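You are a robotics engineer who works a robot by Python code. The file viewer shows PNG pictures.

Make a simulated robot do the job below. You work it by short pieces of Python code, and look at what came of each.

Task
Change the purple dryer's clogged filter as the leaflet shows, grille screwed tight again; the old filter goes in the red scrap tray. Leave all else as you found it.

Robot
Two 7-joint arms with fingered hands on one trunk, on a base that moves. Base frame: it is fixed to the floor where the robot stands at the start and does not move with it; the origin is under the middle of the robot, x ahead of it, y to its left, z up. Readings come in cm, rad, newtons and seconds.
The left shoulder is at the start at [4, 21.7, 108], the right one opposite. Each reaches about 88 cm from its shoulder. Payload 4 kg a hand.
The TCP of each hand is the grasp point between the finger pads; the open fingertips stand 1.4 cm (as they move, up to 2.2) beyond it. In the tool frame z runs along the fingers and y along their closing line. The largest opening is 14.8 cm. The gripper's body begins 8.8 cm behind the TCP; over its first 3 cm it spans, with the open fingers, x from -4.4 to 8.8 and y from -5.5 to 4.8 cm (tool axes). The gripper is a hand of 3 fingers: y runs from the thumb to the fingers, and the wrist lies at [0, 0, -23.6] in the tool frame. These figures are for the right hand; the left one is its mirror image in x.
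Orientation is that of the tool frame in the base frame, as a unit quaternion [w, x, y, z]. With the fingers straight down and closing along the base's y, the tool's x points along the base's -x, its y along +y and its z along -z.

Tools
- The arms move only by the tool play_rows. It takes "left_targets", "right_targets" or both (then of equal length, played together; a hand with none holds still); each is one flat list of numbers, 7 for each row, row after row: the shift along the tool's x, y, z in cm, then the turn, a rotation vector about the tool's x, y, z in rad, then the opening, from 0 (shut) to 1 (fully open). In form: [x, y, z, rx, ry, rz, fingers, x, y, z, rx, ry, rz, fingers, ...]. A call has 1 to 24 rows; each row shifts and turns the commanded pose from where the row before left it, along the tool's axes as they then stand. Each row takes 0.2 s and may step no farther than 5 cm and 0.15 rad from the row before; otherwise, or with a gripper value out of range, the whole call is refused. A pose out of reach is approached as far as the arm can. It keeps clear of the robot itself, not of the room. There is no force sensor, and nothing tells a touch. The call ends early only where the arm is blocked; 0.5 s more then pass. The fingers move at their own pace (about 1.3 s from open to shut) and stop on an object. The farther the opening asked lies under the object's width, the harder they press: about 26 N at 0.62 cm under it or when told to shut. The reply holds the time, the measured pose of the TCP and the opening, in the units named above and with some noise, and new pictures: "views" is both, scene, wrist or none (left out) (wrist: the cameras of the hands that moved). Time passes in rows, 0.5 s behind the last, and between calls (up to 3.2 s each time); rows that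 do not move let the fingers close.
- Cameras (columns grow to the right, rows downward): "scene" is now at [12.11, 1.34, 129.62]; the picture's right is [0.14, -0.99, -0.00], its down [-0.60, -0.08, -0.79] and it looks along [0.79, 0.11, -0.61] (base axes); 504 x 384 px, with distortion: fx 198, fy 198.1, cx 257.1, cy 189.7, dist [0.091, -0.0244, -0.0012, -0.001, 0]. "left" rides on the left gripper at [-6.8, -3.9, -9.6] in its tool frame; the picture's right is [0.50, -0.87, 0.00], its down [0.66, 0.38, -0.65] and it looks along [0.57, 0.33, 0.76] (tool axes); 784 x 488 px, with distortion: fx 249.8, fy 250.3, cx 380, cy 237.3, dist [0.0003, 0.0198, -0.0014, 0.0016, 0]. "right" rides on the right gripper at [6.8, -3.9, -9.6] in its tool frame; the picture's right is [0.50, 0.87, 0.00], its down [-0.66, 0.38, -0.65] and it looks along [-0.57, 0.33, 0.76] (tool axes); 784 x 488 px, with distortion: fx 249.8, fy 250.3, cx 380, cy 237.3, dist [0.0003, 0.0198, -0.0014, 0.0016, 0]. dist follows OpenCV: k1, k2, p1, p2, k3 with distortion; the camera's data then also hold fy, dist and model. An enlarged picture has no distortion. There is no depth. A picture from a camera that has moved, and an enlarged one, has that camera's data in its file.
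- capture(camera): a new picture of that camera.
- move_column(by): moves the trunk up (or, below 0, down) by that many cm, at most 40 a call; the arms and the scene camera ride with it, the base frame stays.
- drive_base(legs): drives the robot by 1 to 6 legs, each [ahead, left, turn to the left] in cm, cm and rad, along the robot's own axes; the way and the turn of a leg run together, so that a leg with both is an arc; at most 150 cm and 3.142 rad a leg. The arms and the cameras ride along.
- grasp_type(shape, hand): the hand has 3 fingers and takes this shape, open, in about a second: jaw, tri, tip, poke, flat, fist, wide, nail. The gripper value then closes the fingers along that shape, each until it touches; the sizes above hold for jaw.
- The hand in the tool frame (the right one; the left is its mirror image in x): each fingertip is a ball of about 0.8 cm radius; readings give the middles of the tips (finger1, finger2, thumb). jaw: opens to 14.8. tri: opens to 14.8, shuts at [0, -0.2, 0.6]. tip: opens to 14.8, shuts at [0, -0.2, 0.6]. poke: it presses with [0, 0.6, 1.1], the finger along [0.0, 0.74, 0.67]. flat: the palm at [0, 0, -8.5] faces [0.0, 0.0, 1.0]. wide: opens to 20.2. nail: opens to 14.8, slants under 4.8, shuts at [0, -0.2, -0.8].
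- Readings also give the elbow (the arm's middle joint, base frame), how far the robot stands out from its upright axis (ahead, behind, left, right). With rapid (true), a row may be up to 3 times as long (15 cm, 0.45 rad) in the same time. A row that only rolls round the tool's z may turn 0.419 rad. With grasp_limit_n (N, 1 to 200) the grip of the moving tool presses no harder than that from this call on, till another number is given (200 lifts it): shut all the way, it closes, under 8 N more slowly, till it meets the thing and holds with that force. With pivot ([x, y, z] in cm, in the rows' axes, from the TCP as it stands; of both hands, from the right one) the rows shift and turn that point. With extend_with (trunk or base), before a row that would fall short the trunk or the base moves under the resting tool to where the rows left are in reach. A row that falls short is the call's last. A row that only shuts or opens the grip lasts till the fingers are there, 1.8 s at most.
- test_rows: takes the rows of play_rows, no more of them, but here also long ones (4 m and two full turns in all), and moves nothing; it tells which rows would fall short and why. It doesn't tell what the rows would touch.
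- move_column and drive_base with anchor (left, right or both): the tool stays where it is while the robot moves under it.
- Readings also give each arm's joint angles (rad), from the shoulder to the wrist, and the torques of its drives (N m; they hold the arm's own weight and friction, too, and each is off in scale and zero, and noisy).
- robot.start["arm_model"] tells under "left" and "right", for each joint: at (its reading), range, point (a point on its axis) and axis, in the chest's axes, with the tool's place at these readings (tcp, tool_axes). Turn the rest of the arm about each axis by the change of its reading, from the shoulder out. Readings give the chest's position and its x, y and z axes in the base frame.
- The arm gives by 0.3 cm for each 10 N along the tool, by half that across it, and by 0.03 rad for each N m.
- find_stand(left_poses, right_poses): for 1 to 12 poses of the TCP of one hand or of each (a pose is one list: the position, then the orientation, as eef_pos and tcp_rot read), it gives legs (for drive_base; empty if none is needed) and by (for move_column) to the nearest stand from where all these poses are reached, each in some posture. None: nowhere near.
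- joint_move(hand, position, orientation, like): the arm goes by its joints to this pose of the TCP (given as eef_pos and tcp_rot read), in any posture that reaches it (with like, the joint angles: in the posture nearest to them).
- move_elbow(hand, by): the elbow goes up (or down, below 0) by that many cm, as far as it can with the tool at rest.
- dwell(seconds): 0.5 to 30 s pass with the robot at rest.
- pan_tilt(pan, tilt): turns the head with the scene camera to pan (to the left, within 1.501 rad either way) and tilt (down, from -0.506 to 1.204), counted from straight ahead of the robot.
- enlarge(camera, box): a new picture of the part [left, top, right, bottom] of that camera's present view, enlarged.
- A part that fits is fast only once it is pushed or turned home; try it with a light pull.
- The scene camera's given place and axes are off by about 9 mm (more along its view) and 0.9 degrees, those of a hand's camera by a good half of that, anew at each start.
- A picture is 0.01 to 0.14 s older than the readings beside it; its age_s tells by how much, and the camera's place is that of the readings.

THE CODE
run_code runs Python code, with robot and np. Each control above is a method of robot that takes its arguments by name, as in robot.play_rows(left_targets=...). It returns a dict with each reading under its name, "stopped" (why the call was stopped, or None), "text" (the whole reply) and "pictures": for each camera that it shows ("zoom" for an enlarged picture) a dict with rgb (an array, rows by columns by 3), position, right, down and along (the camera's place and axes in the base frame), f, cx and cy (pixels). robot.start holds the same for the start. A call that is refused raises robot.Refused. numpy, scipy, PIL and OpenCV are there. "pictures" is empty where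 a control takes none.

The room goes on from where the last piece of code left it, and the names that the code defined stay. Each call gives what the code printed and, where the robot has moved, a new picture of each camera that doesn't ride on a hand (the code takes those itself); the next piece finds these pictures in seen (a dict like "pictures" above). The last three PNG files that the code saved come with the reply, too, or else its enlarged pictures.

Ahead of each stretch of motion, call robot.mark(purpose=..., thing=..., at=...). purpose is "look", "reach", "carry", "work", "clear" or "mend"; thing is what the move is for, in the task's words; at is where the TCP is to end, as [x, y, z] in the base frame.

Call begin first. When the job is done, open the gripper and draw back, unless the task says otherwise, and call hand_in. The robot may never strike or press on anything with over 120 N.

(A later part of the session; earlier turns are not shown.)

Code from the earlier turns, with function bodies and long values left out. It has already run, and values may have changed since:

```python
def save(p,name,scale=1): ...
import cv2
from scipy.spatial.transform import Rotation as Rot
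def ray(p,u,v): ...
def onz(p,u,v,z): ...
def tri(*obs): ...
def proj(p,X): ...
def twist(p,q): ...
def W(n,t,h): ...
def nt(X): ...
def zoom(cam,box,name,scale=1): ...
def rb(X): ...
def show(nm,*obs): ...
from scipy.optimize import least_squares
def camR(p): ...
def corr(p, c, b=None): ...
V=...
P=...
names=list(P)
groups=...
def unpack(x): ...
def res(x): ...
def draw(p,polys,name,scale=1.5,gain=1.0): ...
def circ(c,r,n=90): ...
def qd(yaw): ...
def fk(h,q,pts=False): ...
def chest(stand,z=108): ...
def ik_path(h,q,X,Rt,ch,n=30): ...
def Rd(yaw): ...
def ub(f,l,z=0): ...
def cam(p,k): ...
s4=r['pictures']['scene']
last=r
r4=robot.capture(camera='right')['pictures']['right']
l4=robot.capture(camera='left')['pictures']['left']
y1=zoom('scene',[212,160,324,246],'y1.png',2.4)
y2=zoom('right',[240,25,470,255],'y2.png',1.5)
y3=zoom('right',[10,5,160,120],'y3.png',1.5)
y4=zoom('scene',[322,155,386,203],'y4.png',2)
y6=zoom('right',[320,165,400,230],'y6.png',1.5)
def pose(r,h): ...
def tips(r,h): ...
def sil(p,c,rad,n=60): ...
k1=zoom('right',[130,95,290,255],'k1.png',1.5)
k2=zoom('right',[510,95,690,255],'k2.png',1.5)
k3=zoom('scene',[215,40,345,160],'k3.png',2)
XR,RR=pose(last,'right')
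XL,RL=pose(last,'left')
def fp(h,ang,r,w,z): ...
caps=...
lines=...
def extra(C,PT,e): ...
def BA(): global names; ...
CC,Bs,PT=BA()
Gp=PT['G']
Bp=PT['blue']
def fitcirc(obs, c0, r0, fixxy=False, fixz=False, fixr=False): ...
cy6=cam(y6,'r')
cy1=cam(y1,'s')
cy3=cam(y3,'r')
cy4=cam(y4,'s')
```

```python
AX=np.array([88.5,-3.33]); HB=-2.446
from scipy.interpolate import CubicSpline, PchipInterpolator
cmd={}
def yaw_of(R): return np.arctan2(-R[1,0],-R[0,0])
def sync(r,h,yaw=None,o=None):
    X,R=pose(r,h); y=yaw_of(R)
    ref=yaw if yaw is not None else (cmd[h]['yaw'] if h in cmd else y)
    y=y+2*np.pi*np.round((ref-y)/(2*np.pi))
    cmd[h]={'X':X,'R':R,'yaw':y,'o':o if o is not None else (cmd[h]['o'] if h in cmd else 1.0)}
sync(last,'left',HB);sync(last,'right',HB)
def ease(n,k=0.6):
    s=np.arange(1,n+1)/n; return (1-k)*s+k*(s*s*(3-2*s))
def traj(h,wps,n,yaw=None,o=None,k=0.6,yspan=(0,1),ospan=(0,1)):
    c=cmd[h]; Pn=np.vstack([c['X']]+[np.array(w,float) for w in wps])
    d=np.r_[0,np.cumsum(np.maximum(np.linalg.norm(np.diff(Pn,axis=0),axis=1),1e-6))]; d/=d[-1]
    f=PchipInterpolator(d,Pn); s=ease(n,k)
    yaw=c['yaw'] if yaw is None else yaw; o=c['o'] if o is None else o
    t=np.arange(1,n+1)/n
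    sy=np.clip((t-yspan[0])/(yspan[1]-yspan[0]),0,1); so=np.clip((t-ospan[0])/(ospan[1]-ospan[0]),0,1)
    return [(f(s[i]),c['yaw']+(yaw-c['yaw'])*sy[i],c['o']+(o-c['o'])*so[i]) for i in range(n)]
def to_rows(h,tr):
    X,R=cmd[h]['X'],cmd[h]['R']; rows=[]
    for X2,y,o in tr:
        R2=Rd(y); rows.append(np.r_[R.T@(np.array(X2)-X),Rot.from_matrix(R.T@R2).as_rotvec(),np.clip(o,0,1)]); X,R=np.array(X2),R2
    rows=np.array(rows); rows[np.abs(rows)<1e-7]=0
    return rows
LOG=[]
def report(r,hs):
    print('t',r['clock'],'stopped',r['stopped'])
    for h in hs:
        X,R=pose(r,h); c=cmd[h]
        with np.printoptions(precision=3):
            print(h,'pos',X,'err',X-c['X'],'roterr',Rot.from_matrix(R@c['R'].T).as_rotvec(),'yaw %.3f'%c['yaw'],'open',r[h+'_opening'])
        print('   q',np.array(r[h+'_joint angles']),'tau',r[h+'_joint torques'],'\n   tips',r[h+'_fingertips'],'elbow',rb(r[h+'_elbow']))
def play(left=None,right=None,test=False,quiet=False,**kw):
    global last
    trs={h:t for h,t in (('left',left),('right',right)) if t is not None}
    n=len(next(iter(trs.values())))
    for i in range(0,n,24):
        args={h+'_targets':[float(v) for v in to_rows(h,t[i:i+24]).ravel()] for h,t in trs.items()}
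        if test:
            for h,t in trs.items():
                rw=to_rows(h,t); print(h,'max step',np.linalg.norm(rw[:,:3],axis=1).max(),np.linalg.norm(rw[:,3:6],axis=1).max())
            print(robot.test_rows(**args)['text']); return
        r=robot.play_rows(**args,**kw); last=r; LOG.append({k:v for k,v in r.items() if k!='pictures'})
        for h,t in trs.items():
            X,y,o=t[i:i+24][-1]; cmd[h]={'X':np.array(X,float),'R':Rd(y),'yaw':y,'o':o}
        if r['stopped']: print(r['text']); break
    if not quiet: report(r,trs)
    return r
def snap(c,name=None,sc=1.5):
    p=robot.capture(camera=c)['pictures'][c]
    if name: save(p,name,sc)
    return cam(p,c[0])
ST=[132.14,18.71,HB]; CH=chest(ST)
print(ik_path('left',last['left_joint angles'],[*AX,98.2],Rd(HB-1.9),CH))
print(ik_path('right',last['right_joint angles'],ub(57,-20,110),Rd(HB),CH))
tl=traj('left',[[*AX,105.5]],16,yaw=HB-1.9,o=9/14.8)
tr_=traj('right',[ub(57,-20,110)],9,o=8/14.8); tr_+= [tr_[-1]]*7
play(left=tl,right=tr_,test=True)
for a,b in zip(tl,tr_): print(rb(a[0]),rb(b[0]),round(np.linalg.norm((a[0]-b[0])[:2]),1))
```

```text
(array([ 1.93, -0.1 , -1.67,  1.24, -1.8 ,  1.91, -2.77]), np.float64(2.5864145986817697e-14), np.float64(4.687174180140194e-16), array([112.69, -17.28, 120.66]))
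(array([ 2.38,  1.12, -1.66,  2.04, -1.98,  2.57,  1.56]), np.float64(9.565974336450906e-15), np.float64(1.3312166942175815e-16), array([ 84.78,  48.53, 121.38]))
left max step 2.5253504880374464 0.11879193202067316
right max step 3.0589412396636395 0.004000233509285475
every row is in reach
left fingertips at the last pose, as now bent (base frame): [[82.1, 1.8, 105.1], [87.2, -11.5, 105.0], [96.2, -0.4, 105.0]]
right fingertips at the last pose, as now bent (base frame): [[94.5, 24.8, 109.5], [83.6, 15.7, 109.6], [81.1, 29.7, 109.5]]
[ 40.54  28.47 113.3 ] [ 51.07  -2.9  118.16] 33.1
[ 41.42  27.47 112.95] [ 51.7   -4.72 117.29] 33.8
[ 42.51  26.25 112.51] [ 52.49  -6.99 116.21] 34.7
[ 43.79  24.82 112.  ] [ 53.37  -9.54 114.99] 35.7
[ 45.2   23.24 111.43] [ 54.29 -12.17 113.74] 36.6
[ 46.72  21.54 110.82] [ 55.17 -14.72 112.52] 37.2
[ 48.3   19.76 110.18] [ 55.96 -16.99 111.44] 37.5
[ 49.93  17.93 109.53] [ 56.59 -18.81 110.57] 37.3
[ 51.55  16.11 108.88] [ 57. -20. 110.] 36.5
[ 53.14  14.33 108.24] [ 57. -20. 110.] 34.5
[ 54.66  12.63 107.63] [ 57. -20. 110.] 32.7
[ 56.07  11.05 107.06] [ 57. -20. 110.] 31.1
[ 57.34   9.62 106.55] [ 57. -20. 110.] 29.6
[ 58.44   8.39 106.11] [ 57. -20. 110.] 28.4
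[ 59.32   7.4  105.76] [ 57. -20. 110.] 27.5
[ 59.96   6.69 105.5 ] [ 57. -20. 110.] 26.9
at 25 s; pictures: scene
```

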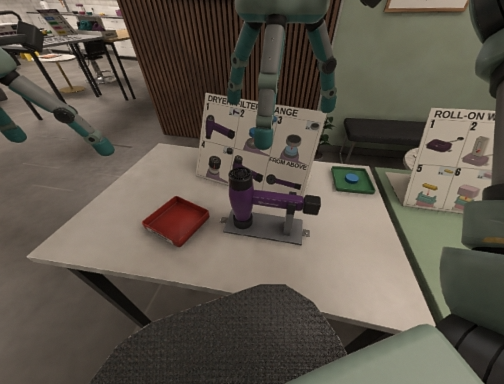

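```python
robot.mark(purpose="reach", thing="purple dryer's grille", at=[88.5,-3.33,98.2])
r=play(left=tl,right=tr_)
l5=snap('left')
draw(l5,[circ([*AX,99.2],2.98),circ([*AX,96.2],2.99),np.vstack([sil(l5,t,.8,30) for t in tips(last,'left')])],'a.png',1.7,1.3)
print(r['chest position'])
```

```text
t 29.4 stopped None
left pos [ 88.53  -3.28 105.68] err [0.03 0.05 0.18] roterr [-0.002  0.004  0.002] yaw -4.346 open 9.24
   q [ 2.09 -0.12 -1.68  1.1  -1.72  2.03 -2.94] tau [15.97, 4.56, 4.32, -1.84, 0.1, 0.16, 0.14] 
   tips [[-4.55, 2.79, 0.6], [4.63, 2.68, 0.59], [0.08, -5.35, 0.61]] elbow [ 36.69  22.85 125.21]
right pos [ 86.33  23.33 110.1 ] err [ 0.063 -0.1    0.1  ] roterr [-0.003  0.003 -0.   ] yaw -2.446 open 7.94
   q [ 2.38  1.11 -1.65  2.04 -1.97  2.57  1.58] tau [9.23, -8.72, 4.07, -1.54, 0.01, 0.17, -0.13] 
   tips [[4.09, 2.37, 0.7], [-4.14, 2.46, 0.65], [-0.03, -4.82, 0.61]] elbow [ 53.14 -44.67 121.84]
[131.74, 19.06, 107.94]
at 29 s; pictures: scene, a.png
```

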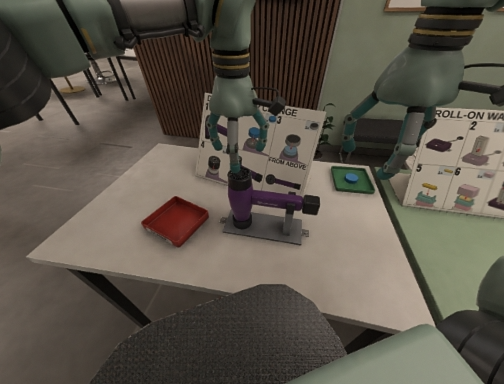

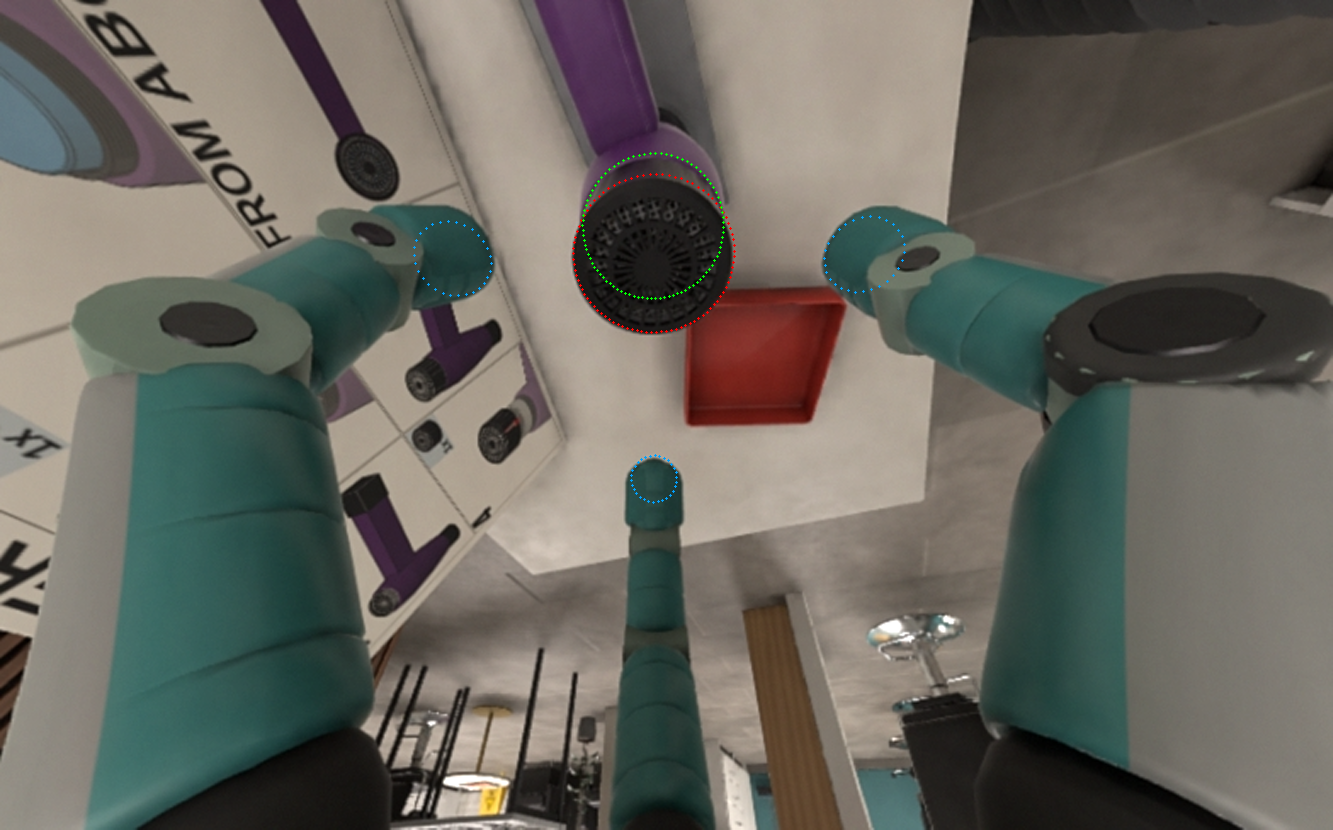

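```python
def tipcirc(r,h):
    t=np.array(r[h+'_fingertips']); A=np.c_[2*t[:,:2],np.ones(3)]; b=(t[:,:2]**2).sum(1); s=np.linalg.solve(A,b)
    rad=np.sqrt(s[2]+s[0]**2+s[1]**2); X,R=pose(r,h); c=np.r_[s[:2],t[:,2].mean()]
    return c,2*(rad-0.8),X+R@c
def hold(h,n=1,o=None):
    c=cmd[h]; return [(c['X'],c['yaw'],c['o'] if o is None else o)]*n
t=traj('left',[[*AX,98.15]],6,o=7.2/14.8)
t+=[(t[-1][0],t[-1][1],0.0)]
r=play(left=t,grasp_limit_n=8)
print(tipcirc(r,'left'))
l6=snap('left')
draw(l6,[circ([*AX,99.2],2.98),circ([*AX,96.2],2.99),np.vstack([sil(l6,t,.8,30) for t in tips(last,'left')])],'a.png',1.7,1.3)
w1=cam(zoom('scene',[212,150,324,236],'b.png',2),'s')
```

```text
t 32.3 stopped None
left pos [88.4  -3.29 98.17] err [-0.1   0.04  0.02] roterr [-0.002  0.004  0.002] yaw -4.346 open 5.53
   q [ 1.94 -0.09 -1.66  1.25 -1.8   1.91 -2.77] tau [16.83, 3.57, 5.52, -0.95, 0.07, 0.09, 0.15] 
   tips [[-3.19, 1.8, 0.54], [2.99, 1.83, 0.51], [-0.01, -3.36, 0.46]] elbow [ 38.29  25.04 120.82]
(array([-0.09,  0.15,  0.5 ]), np.float64(5.420714717149423), array([88.23, -3.26, 97.67]))
at 32 s; pictures: scene, a.png, b.png
```

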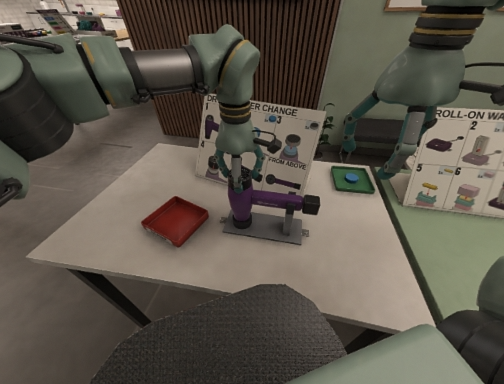

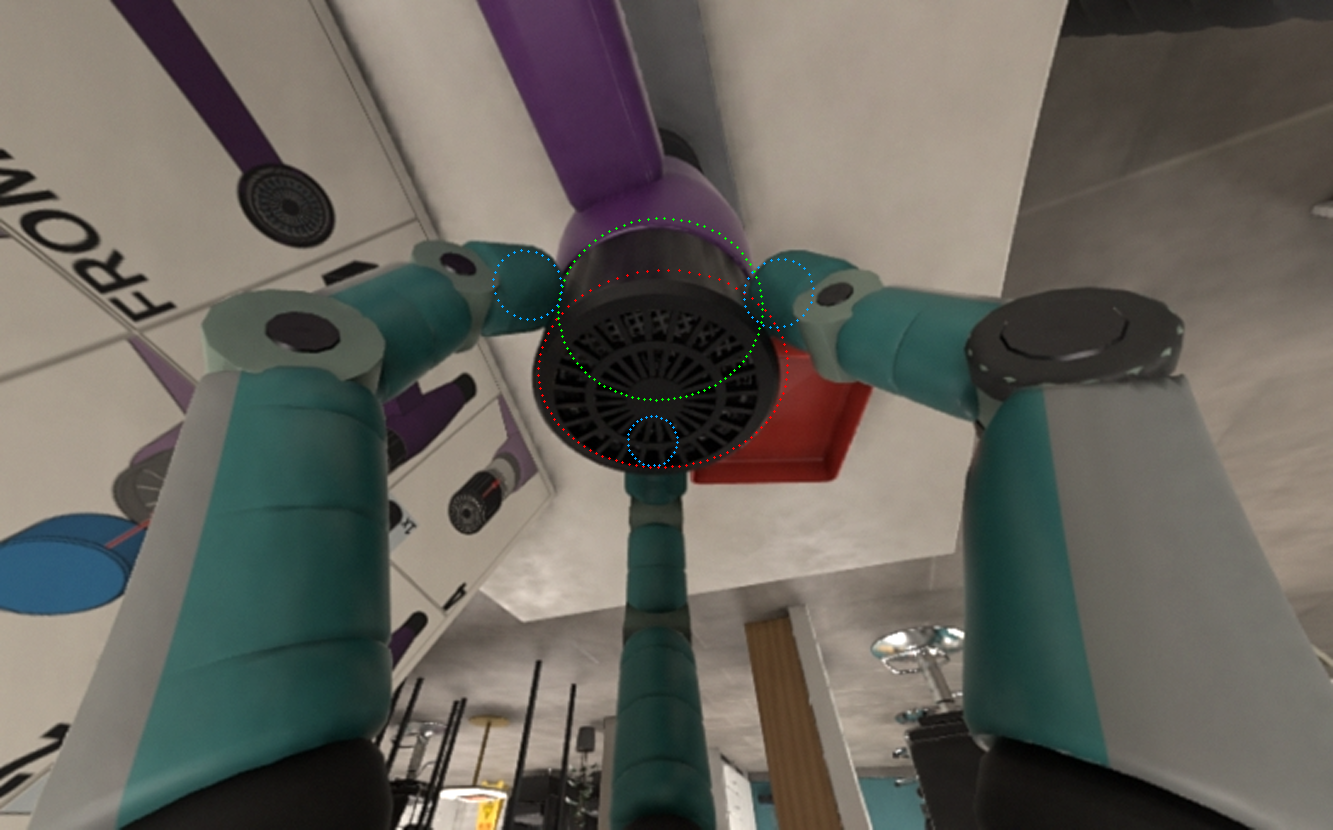

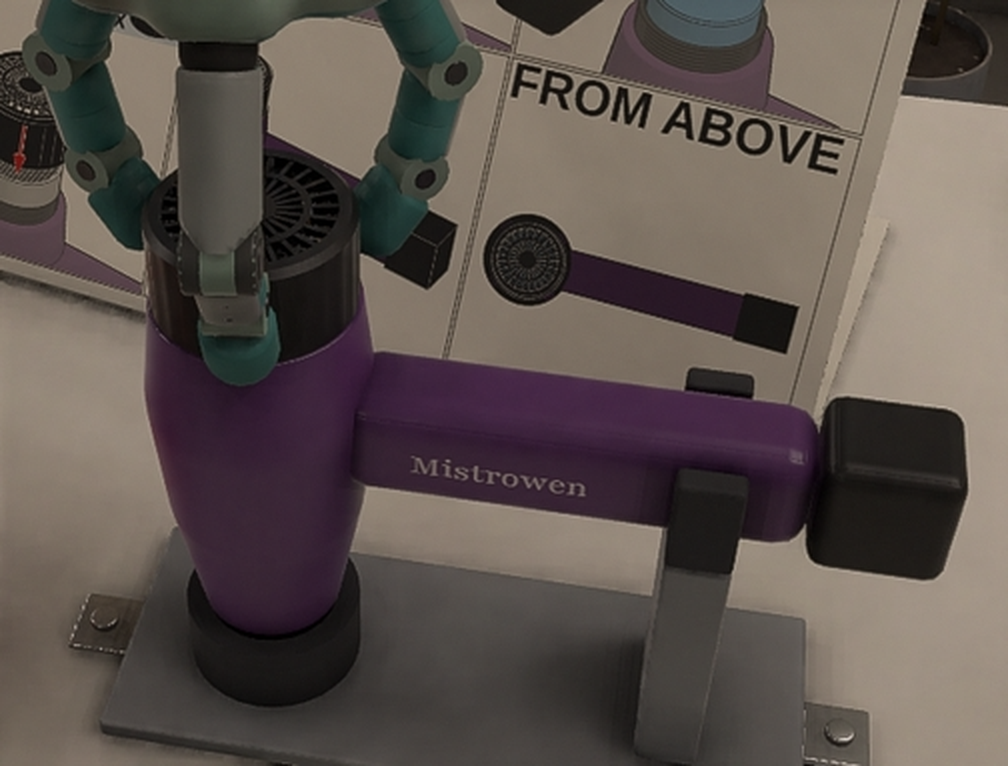

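```python
def gray(p): return cv2.cvtColor(np.asarray(p['rgb']).astype(np.uint8),cv2.COLOR_RGB2GRAY).astype(np.float32)
def track(pa,pb,X,hw=14,sr=14):
    # shift (px) of the patch around world point X from picture pa to picture pb, beyond what the cameras predict
    a=proj(pa,X)[0]; b=proj(pb,X)[0]; s=pb['f']/pa['f']
    A=cv2.warpAffine(gray(pa),np.array([[s,0,hw-s*a[0]],[0,s,hw-s*a[1]]]),(2*hw+1,2*hw+1),flags=cv2.INTER_CUBIC)
    B=cv2.getRectSubPix(gray(pb),(2*(hw+sr)+1,)*2,(float(b[0]),float(b[1])))
    m=cv2.matchTemplate(B,A,cv2.TM_CCOEFF_NORMED); j,i=np.unravel_index(m.argmax(),m.shape)
    def sub(l,c,r): return 0.5*(l-r)/(l-2*c+r)
    di=sub(*m[j,i-1:i+2]) if 0<i<2*sr else 0; dj=sub(*m[j-1:j+2,i]) if 0<j<2*sr else 0
    dist=(np.array(X)-pb['position'])@pb['along']
    return np.round(np.array([i+di-sr,j+dj-sr])*dist/pb['f'],3),round(float(m.max()),2)
txt=onz(cy1,600/2.4,465/2.4,91.3); endc=onz(cy1,1150/2.4,480/2.4,92.9); 
CHK={'boltL':PT['boltL'],'boltR':PT['boltR'],'O':PT['O'],'text':txt,'end':endc,'joint':onz(cy1,455/2.4,325/2.4,92.9)}
for k,X in CHK.items(): print(k,track(cy1,w1,X))
print(cy1['position'],w1['position'],last['chest position'],last['robot x, y, heading'])
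```

```text
boltL (array([0., 0.]), 0.92)
boltR (array([ 0.  , -0.01]), 0.98)
O (array([ 0.01, -0.  ]), 0.73)
text (array([ 0., -0.]), 0.99)
end (array([0.01, 0.01]), 1.0)
joint (array([ 0., -0.]), 1.0)
[122.96  15.06 129.1 ] [122.73  15.29 129.03] [131.77, 19.03, 107.9] [132.14, 18.71, -2.446]
at 32 s; pictures: none, as the robot has not moved
```

```python
robot.mark(purpose="work", thing="grille (unscrew)", at=[88.33,-3.29,98.4])
c=cmd['left']; X1=np.array([88.33,-3.29,98.15]); y0=c['yaw']
t=[(X1,y0,0.0),(X1,y0,0.0)]+[(X1,y0+a,0.0) for a in (0.06,0.16,0.3,0.45,0.6,0.75)]
r=play(left=t,grasp_limit_n=200)
print(tipcirc(r,'left'))
l7=snap('left','a.png',1.7)
w2=cam(zoom('scene',[212,150,324,236],'b.png',2),'s')
for k,X in CHK.items(): print(k,track(cy1,w2,X))
```

```text
t 34.8 stopped None
left pos [88.27 -3.23 98.21] err [-0.06  0.06  0.06] roterr [-0.    -0.002 -0.002] yaw -3.596 open 5.38
   q [ 1.93 -0.09 -1.64  1.24 -1.84  1.94 -2.04] tau [17.26, 4.16, 5.44, -1.23, -0.09, 0.08, 0.1] 
   tips [[-2.95, 1.74, 0.63], [3.01, 1.66, 0.48], [-0.03, -3.2, 0.54]] elbow [ 38.43  24.77 120.62]
(array([0.01, 0.16, 0.55]), np.float64(5.112885502376363), array([88.21, -3.37, 97.66]))
boltL (array([-0.,  0.]), 0.94)
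boltR (array([-0.01, -0.  ]), 0.98)
O (array([0., 0.]), 0.74)
text (array([ 0.  , -0.05]), 0.99)
end (array([ 0.  , -0.04]), 1.0)
joint (array([ 0.03, -0.04]), 0.98)
at 35 s; pictures: scene, a.png, b.png
```

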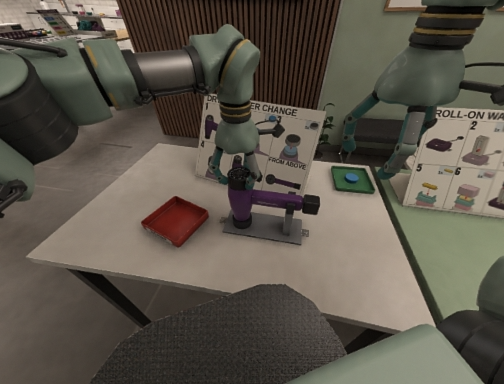

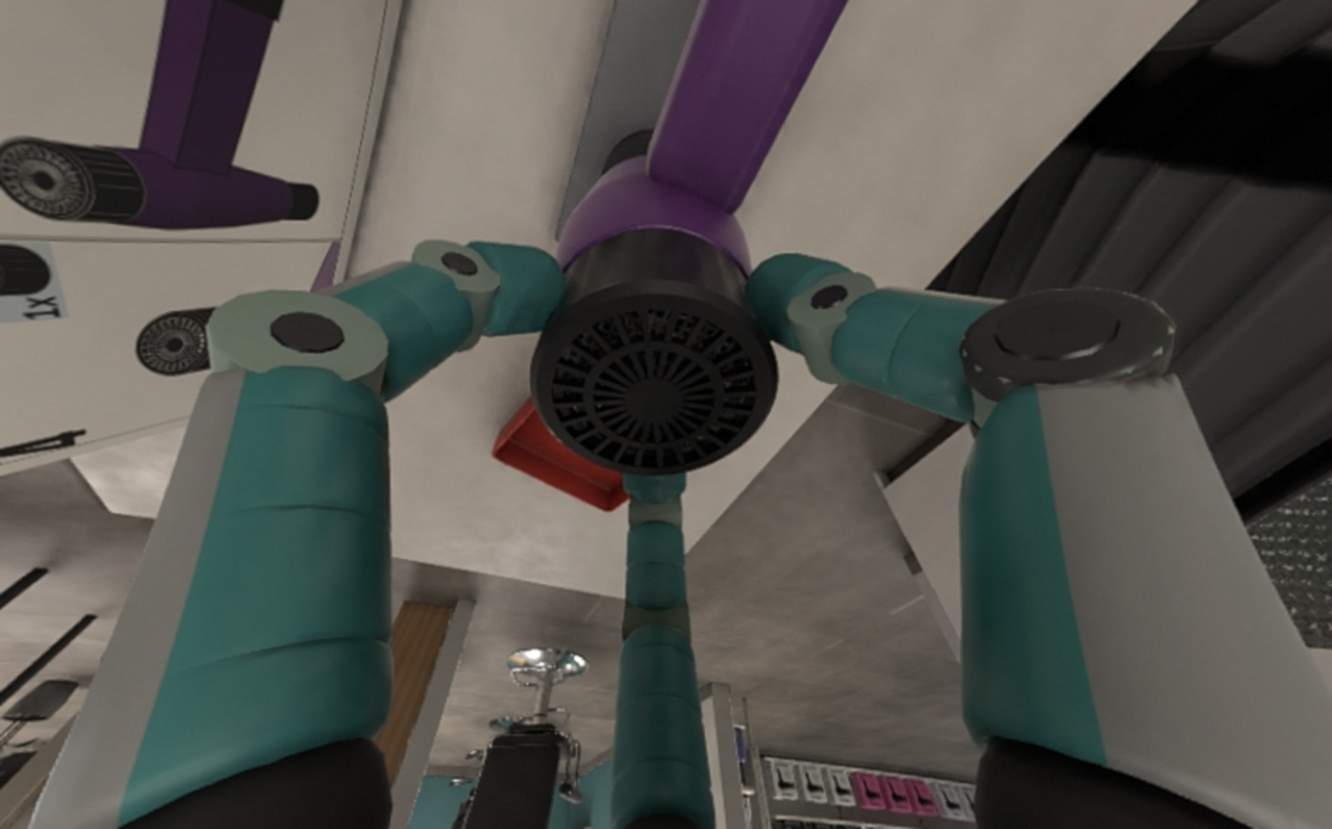

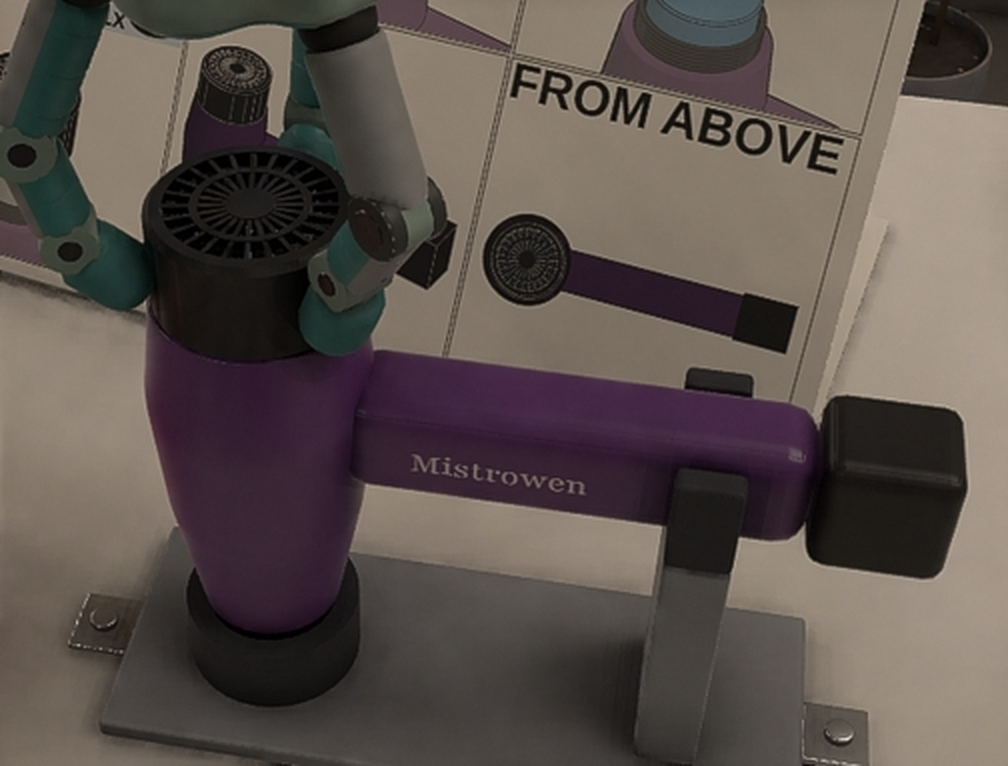

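```python
def polar(p,c,rs,n=720):
    a=np.linspace(0,2*np.pi,n,endpoint=False); g=gray(p); out=[]
    for r_ in rs:
        uv=proj(p,np.array(c)+r_*np.stack([np.cos(a),np.sin(a),0*a],1)).astype(np.float32)
        out.append(cv2.remap(g,uv[None,:,0],uv[None,:,1],cv2.INTER_LINEAR)[0])
    return np.array(out)
def spokes(p,c0):
    # centre and phase of the 24-spoke pattern on the plane z=c0[2]
    from scipy.optimize import minimize
    a=np.linspace(0,2*np.pi,720,endpoint=False)
    def amp(x):
        m=polar(p,[x[0],x[1],c0[2]],np.linspace(0.95,1.35,5)).mean(0); return (m*np.exp(-24j*a)).mean()
    best=max(((abs(amp([c0[0]+dx,c0[1]+dy])),dx,dy) for dx in np.arange(-.5,.51,.05) for dy in np.arange(-.5,.51,.05)))
    s=minimize(lambda x:-abs(amp(x)),[c0[0]+best[1],c0[1]+best[2]],method='Nelder-Mead',options={'initial_simplex':np.array([c0[0]+best[1],c0[1]+best[2]])+np.array([[0,0],[.03,0],[0,.03]]),'xatol':.003})
    return s.x,round(-np.degrees(np.angle(amp(s.x)))/24,2),round(-s.fun,2)
for nm,p in [('y6',cy6),('y1',cy1),('l5',l5),('l6',l6),('l7',l7),('w1',w1),('w2',w2)]: print(nm,spokes(p,[*AX,99.35]))
for nm,p,rr in [('l6',l6,LOG[-2]),('l7',l7,LOG[-1])]:
    X,R=pose(rr,'left')
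    for z in (99.15,99.35): print(nm,z,R.T@(np.r_[spokes(p,[*AX,z])[0],z]-X))
print(np.degrees(0.75)%15)
```

```text
y6 (array([88.49, -3.34]), np.float64(-3.0), np.float64(6.83))
y1 (array([88.5 , -3.33]), np.float64(-3.07), np.float64(8.13))
l5 (array([88.42, -3.46]), np.float64(-3.36), np.float64(2.18))
l6 (array([88.3 , -3.56]), np.float64(-3.3), np.float64(4.2))
l7 (array([88.39, -3.62]), np.float64(-6.33), np.float64(4.74))
w1 (array([88.48, -3.33]), np.float64(-3.69), np.float64(3.03))
w2 (array([88.34, -3.38]), np.float64(-5.82), np.float64(7.19))
l6 99.15 [ 0.37  0.28 -0.98]
l6 99.35 [ 0.22  0.2  -1.18]
l7 99.15 [ 0.43  0.38 -0.94]
l7 99.35 [ 0.28  0.29 -1.14]
12.971834634811742
at 35 s; pictures: none, as the robot has not moved
```

```python
OFF=np.array([0,0.12,0])
def screw(h,dy,n,dz,ctr):
    c=cmd[h]; s=np.arange(1,n+1)/n
    return [(np.r_[ctr,c['X'][2]+dz*k]-Rd(c['yaw']+dy*k)@OFF,c['yaw']+dy*k,c['o']) for k in s]
CT=(cmd['left']['X']+cmd['left']['R']@OFF)[:2]; print(CT)
CT=np.array([88.32,-3.38])
t=screw('left',2.4,17,0.1,CT)
r=play(left=t)
print(tipcirc(r,'left'))
l8=snap('left','a.png',1.7)
w3=cam(zoom('scene',[212,150,324,236],'b.png',2),'s')
for k,X in CHK.items(): print(k,track(cy1,w3,X))
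print(spokes(w3,[*AX,99.45]),spokes(l8,[*AX,99.45]),(np.degrees(3.15)-3.1)%15)
```

```text
[88.28 -3.4 ]
t 38.7 stopped None
left pos [88.17 -3.51 98.47] err [-0.038 -0.086  0.22 ] roterr [-0.003 -0.001 -0.002] yaw -1.196 open 5.3
   q [ 1.81 -0.1  -1.45  1.23 -2.14  2.16  0.28] tau [18.49, 2.34, 6.16, -1.21, -0.46, -0.16, 0.18] 
   tips [[-2.96, 1.86, 0.57], [2.92, 1.75, 0.53], [0.03, -3.22, 0.5]] elbow [ 39.4   25.25 117.01]
(array([-0.05,  0.15,  0.53]), np.float64(5.146549928164035), array([88.33, -3.5 , 97.94]))
boltL (array([0., 0.]), 0.92)
boltR (array([0.02, 0.  ]), 0.94)
O (array([0.01, 0.  ]), 0.81)
text (array([-0.06, -0.07]), 0.96)
end (array([-0.06, -0.06]), 1.0)
joint (array([-0.01, -0.03]), 0.96)
(array([88.33, -3.45]), np.float64(-3.34), np.float64(6.08)) (array([88.33, -3.18]), np.float64(-3.37), np.float64(9.08)) 12.381705466209326
at 39 s; pictures: scene, a.png, b.png
```

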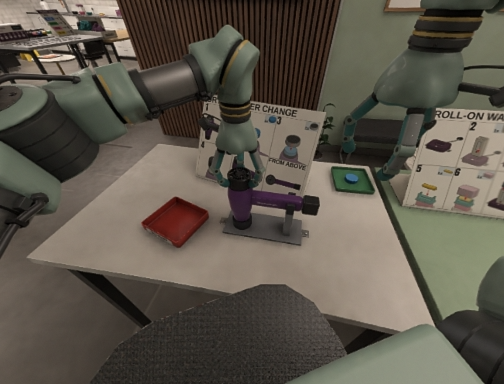

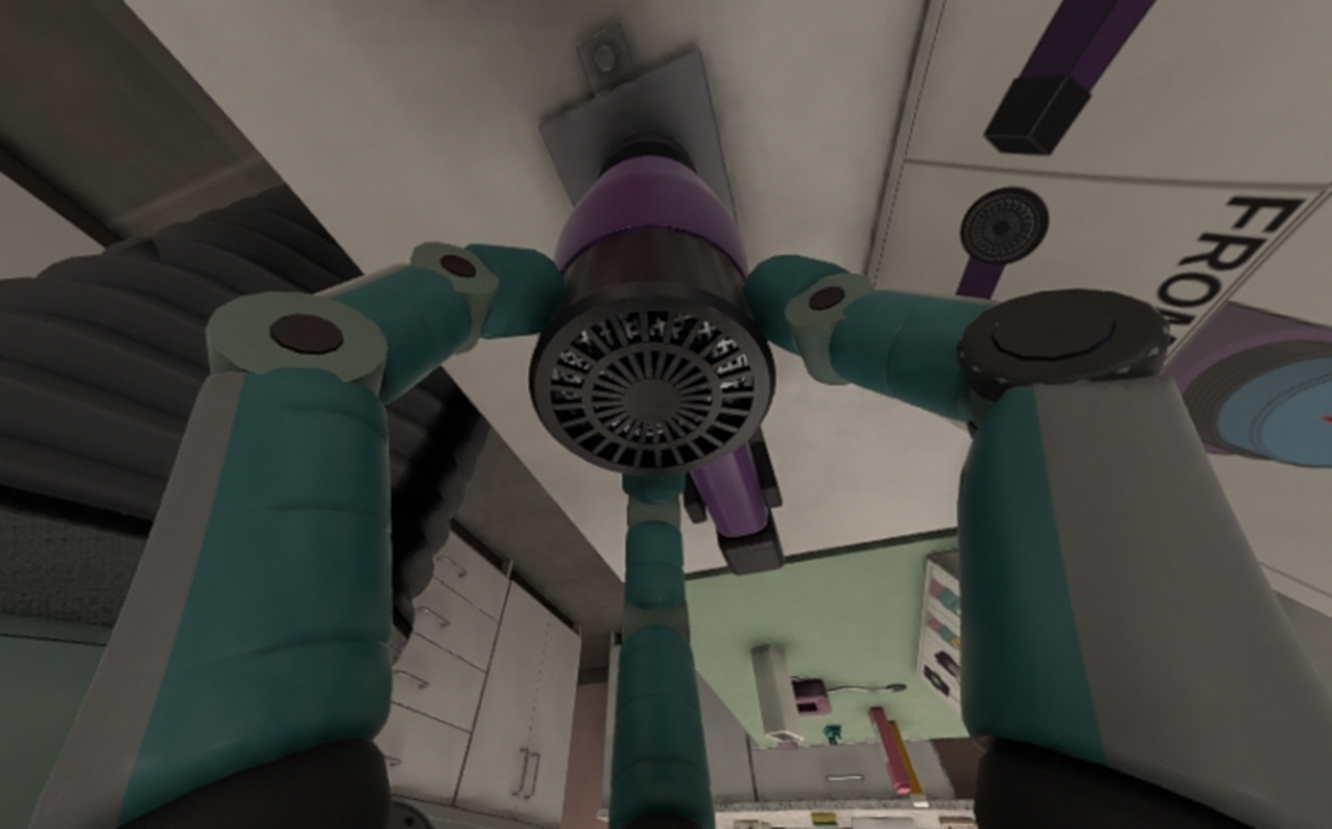

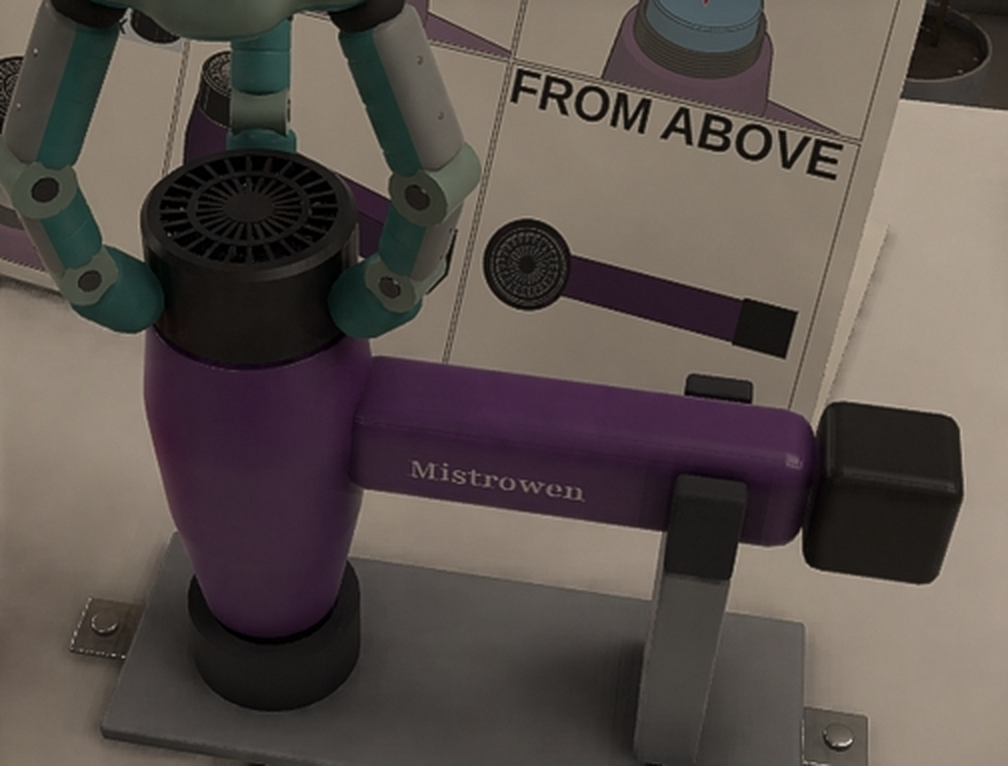

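```python
def zat(c,X,half,name=None,sc=2,gain=1.0):
    p=robot.capture(camera=c)['pictures'][c]; q=cam(p,c[0]); u,v=proj(q,X)[0]
    hp=half*p['f']/np.linalg.norm(np.array(X)-q['position'])
    Hh,Ww=p['rgb'].shape[:2]; a=Ww/Hh
    box=[max(0,u-hp*a),max(0,v-hp),min(Ww,u+hp*a),min(Hh,v+hp)]
    z=robot.enlarge(camera=c,box=[int(round(b)) for b in box])['pictures']['zoom']
    if name:
        im=(255*np.clip(np.asarray(z['rgb'])/255.*gain,0,1)**(0.75 if gain>1 else 1)).astype(np.uint8); save({'rgb':im},name,sc)
    return cam(z,c[0])
g1=zat('scene',[*AX,96.5],5,'a.png',2,1.3)
r5=snap('right','b.png',1.5)
print([ (l['clock'],l['chest position'],l['trunk travel left (down, up)']) for l in LOG])
```

```text
[(29.4, [131.74, 19.06, 107.94], [-25.0, 25.6]), (32.3, [131.77, 19.03, 107.9], [-25.0, 25.6]), (34.8, [131.77, 19.05, 107.9], [-25.0, 25.6]), (38.7, [131.8, 18.98, 108.2], [-25.0, 25.6])]
at 39 s; pictures: a.png, b.png
```

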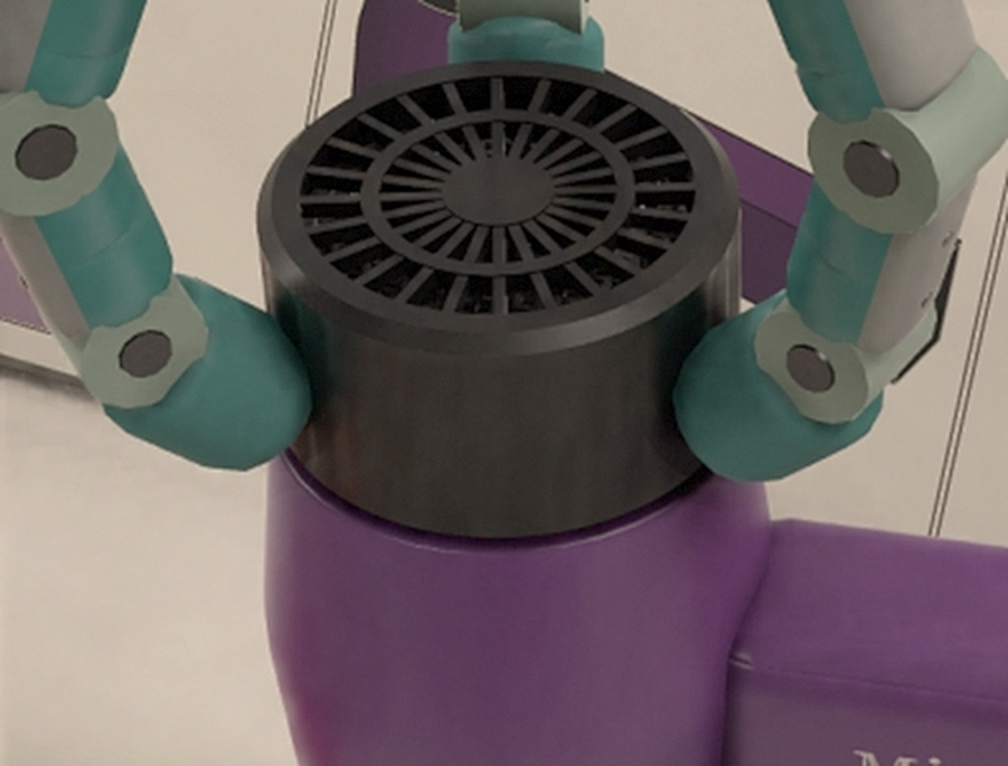

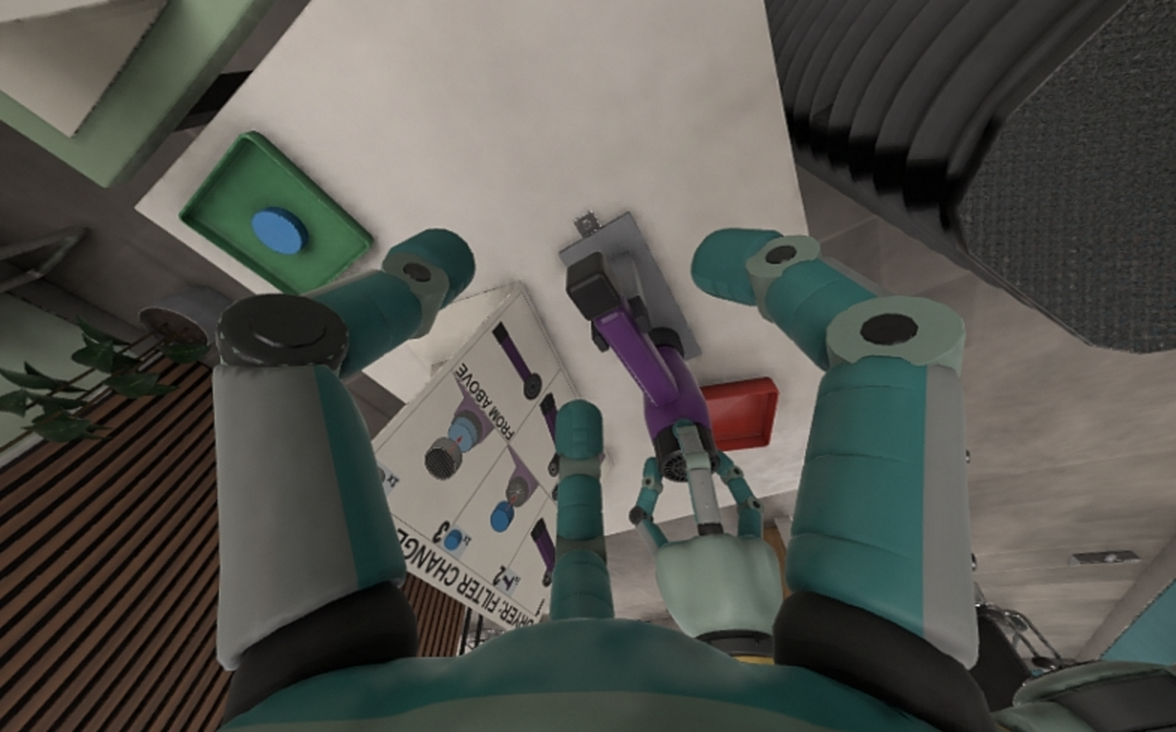

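```python
CT=np.array([88.36,-3.35])
t=screw('left',2.5,17,0.1,CT)
r=play(left=t)
print(tipcirc(r,'left'),r['chest position'])
w4=cam(zoom('scene',[212,150,324,236],'b.png',2),'s')
for k,X in CHK.items(): print(k,track(cy1,w4,X))
g2=zat('scene',[*AX,96.5],5,'a.png',2,1.3)
l9=snap('left','c.png',1.5)
print(spokes(g2,[*AX,99.6]),spokes(l9,[*AX,99.6]),(np.degrees(5.65)-3.1)%15)
```

```text
t 42.6 stopped None
left pos [88.49 -3.6  98.59] err [ 0.014 -0.218  0.24 ] roterr [0.    0.    0.003] yaw 1.304 open 5.32
   q [ 1.71 -0.11 -1.29  1.24 -2.42  2.38  2.66] tau [18.11, 2.53, 6.78, 0.51, -0.12, 0.09, 0.24] 
   tips [[-2.96, 1.83, 0.63], [3.0, 1.95, 0.69], [0.03, -3.22, 0.5]] elbow [ 40.16  25.11 114.15]
(array([0.05, 0.2 , 0.61]), np.float64(5.248832486200854), array([88.28, -3.6 , 97.98])) [131.79, 18.97, 108.17]
boltL (array([-0., -0.]), 0.97)
boltR (array([ 0.01, -0.01]), 0.95)
O (array([ 0.01, -0.01]), 0.82)
text (array([-0.07, -0.1 ]), 0.94)
end (array([-0.06, -0.05]), 1.0)
joint (array([-0.04, -0.1 ]), 0.99)
(array([88.24, -3.45]), np.float64(5.01), np.float64(7.19)) (array([88.01, -3.6 ]), np.float64(4.67), np.float64(4.18)) 5.621154248915104
at 43 s; pictures: scene, b.png, a.png, c.png
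```

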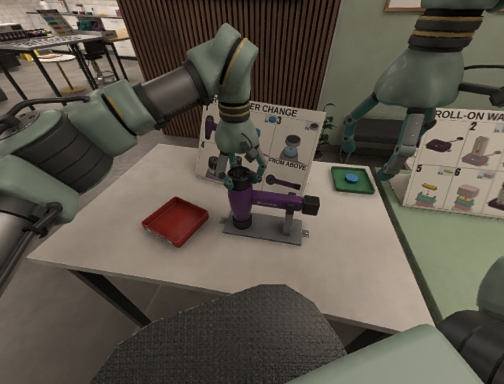

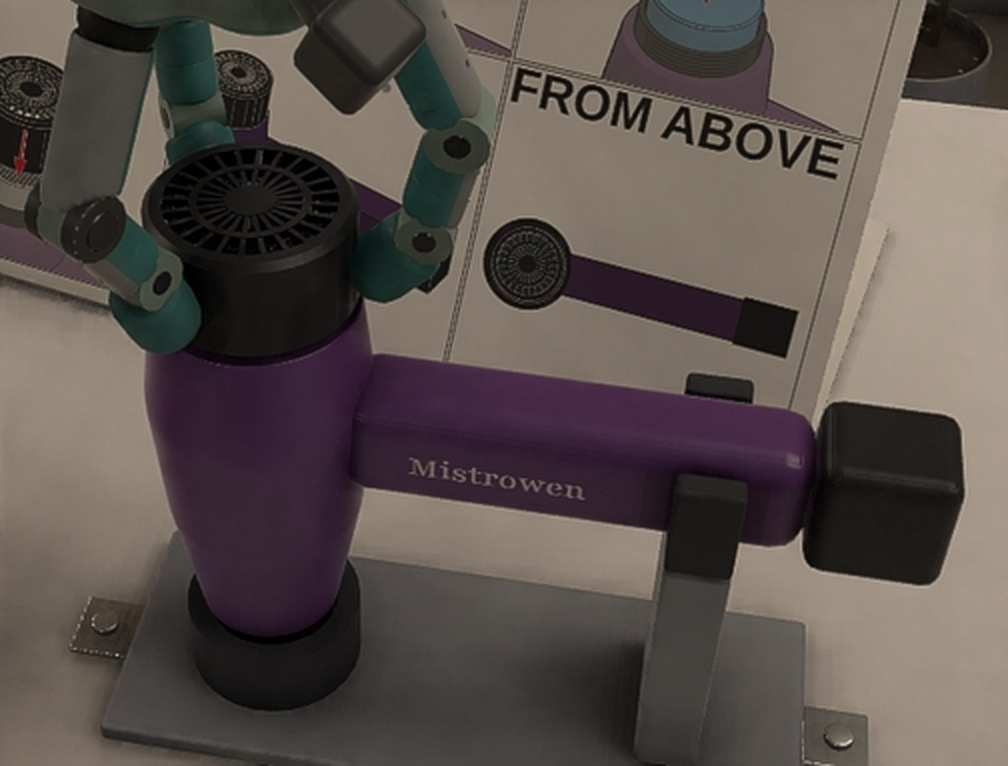

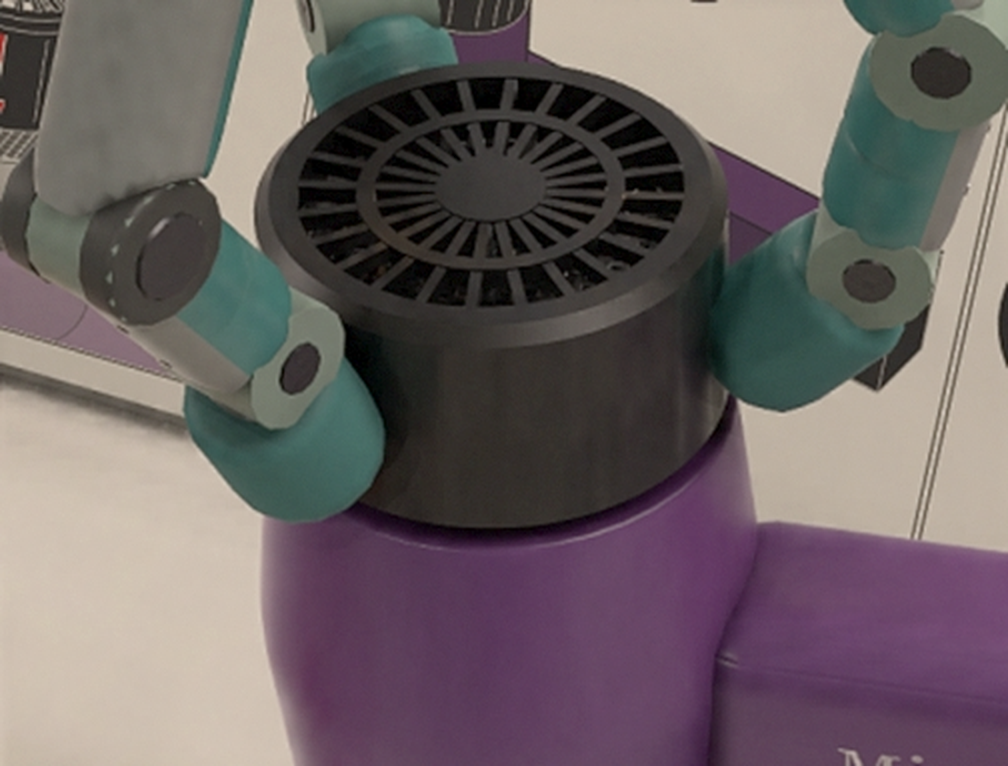

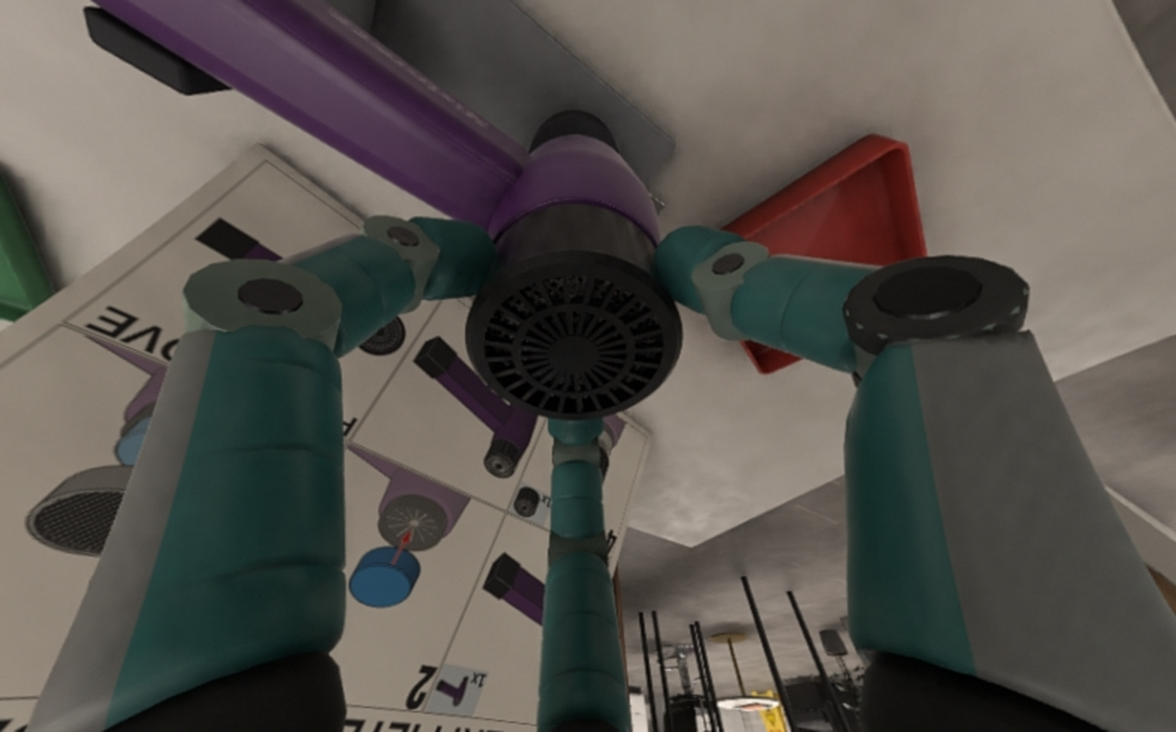

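```python
c=cmd['left']; Xs=c['X'].copy()
t=[(Xs+[0,0,dz],c['yaw'],0.0) for dz in (0.25,0.5)]
r=play(left=t)
w5=cam(zoom('scene',[212,150,324,236],'b.png',2),'s')
for k,X in CHK.items(): print(k,track(cy1,w5,X,sr=24))
g3=zat('scene',[*AX,96.5],5,'a.png',2,1.3)
```

```text
t 43.5 stopped None
left pos [88.36 -3.51 98.97] err [-0.116 -0.128  0.12 ] roterr [0. 0. 0.] yaw 1.304 open 5.29
   q [ 1.72 -0.11 -1.28  1.24 -2.41  2.38  2.66] tau [19.85, 1.8, 6.83, 0.13, -0.06, 0.13, 0.12] 
   tips [[-2.96, 1.83, 0.63], [3.0, 1.95, 0.69], [0.03, -3.22, 0.5]] elbow [ 40.1   25.34 114.69]
boltL (array([-0.  , -0.01]), 0.94)
boltR (array([ 0.01, -0.  ]), 0.94)
O (array([ 0., -0.]), 0.79)
text (array([-0.04, -0.4 ]), 0.94)
end (array([ 0.04, -0.36]), 0.99)
joint (array([-0.02, -0.42]), 0.99)
at 44 s; pictures: scene, b.png, a.png
```

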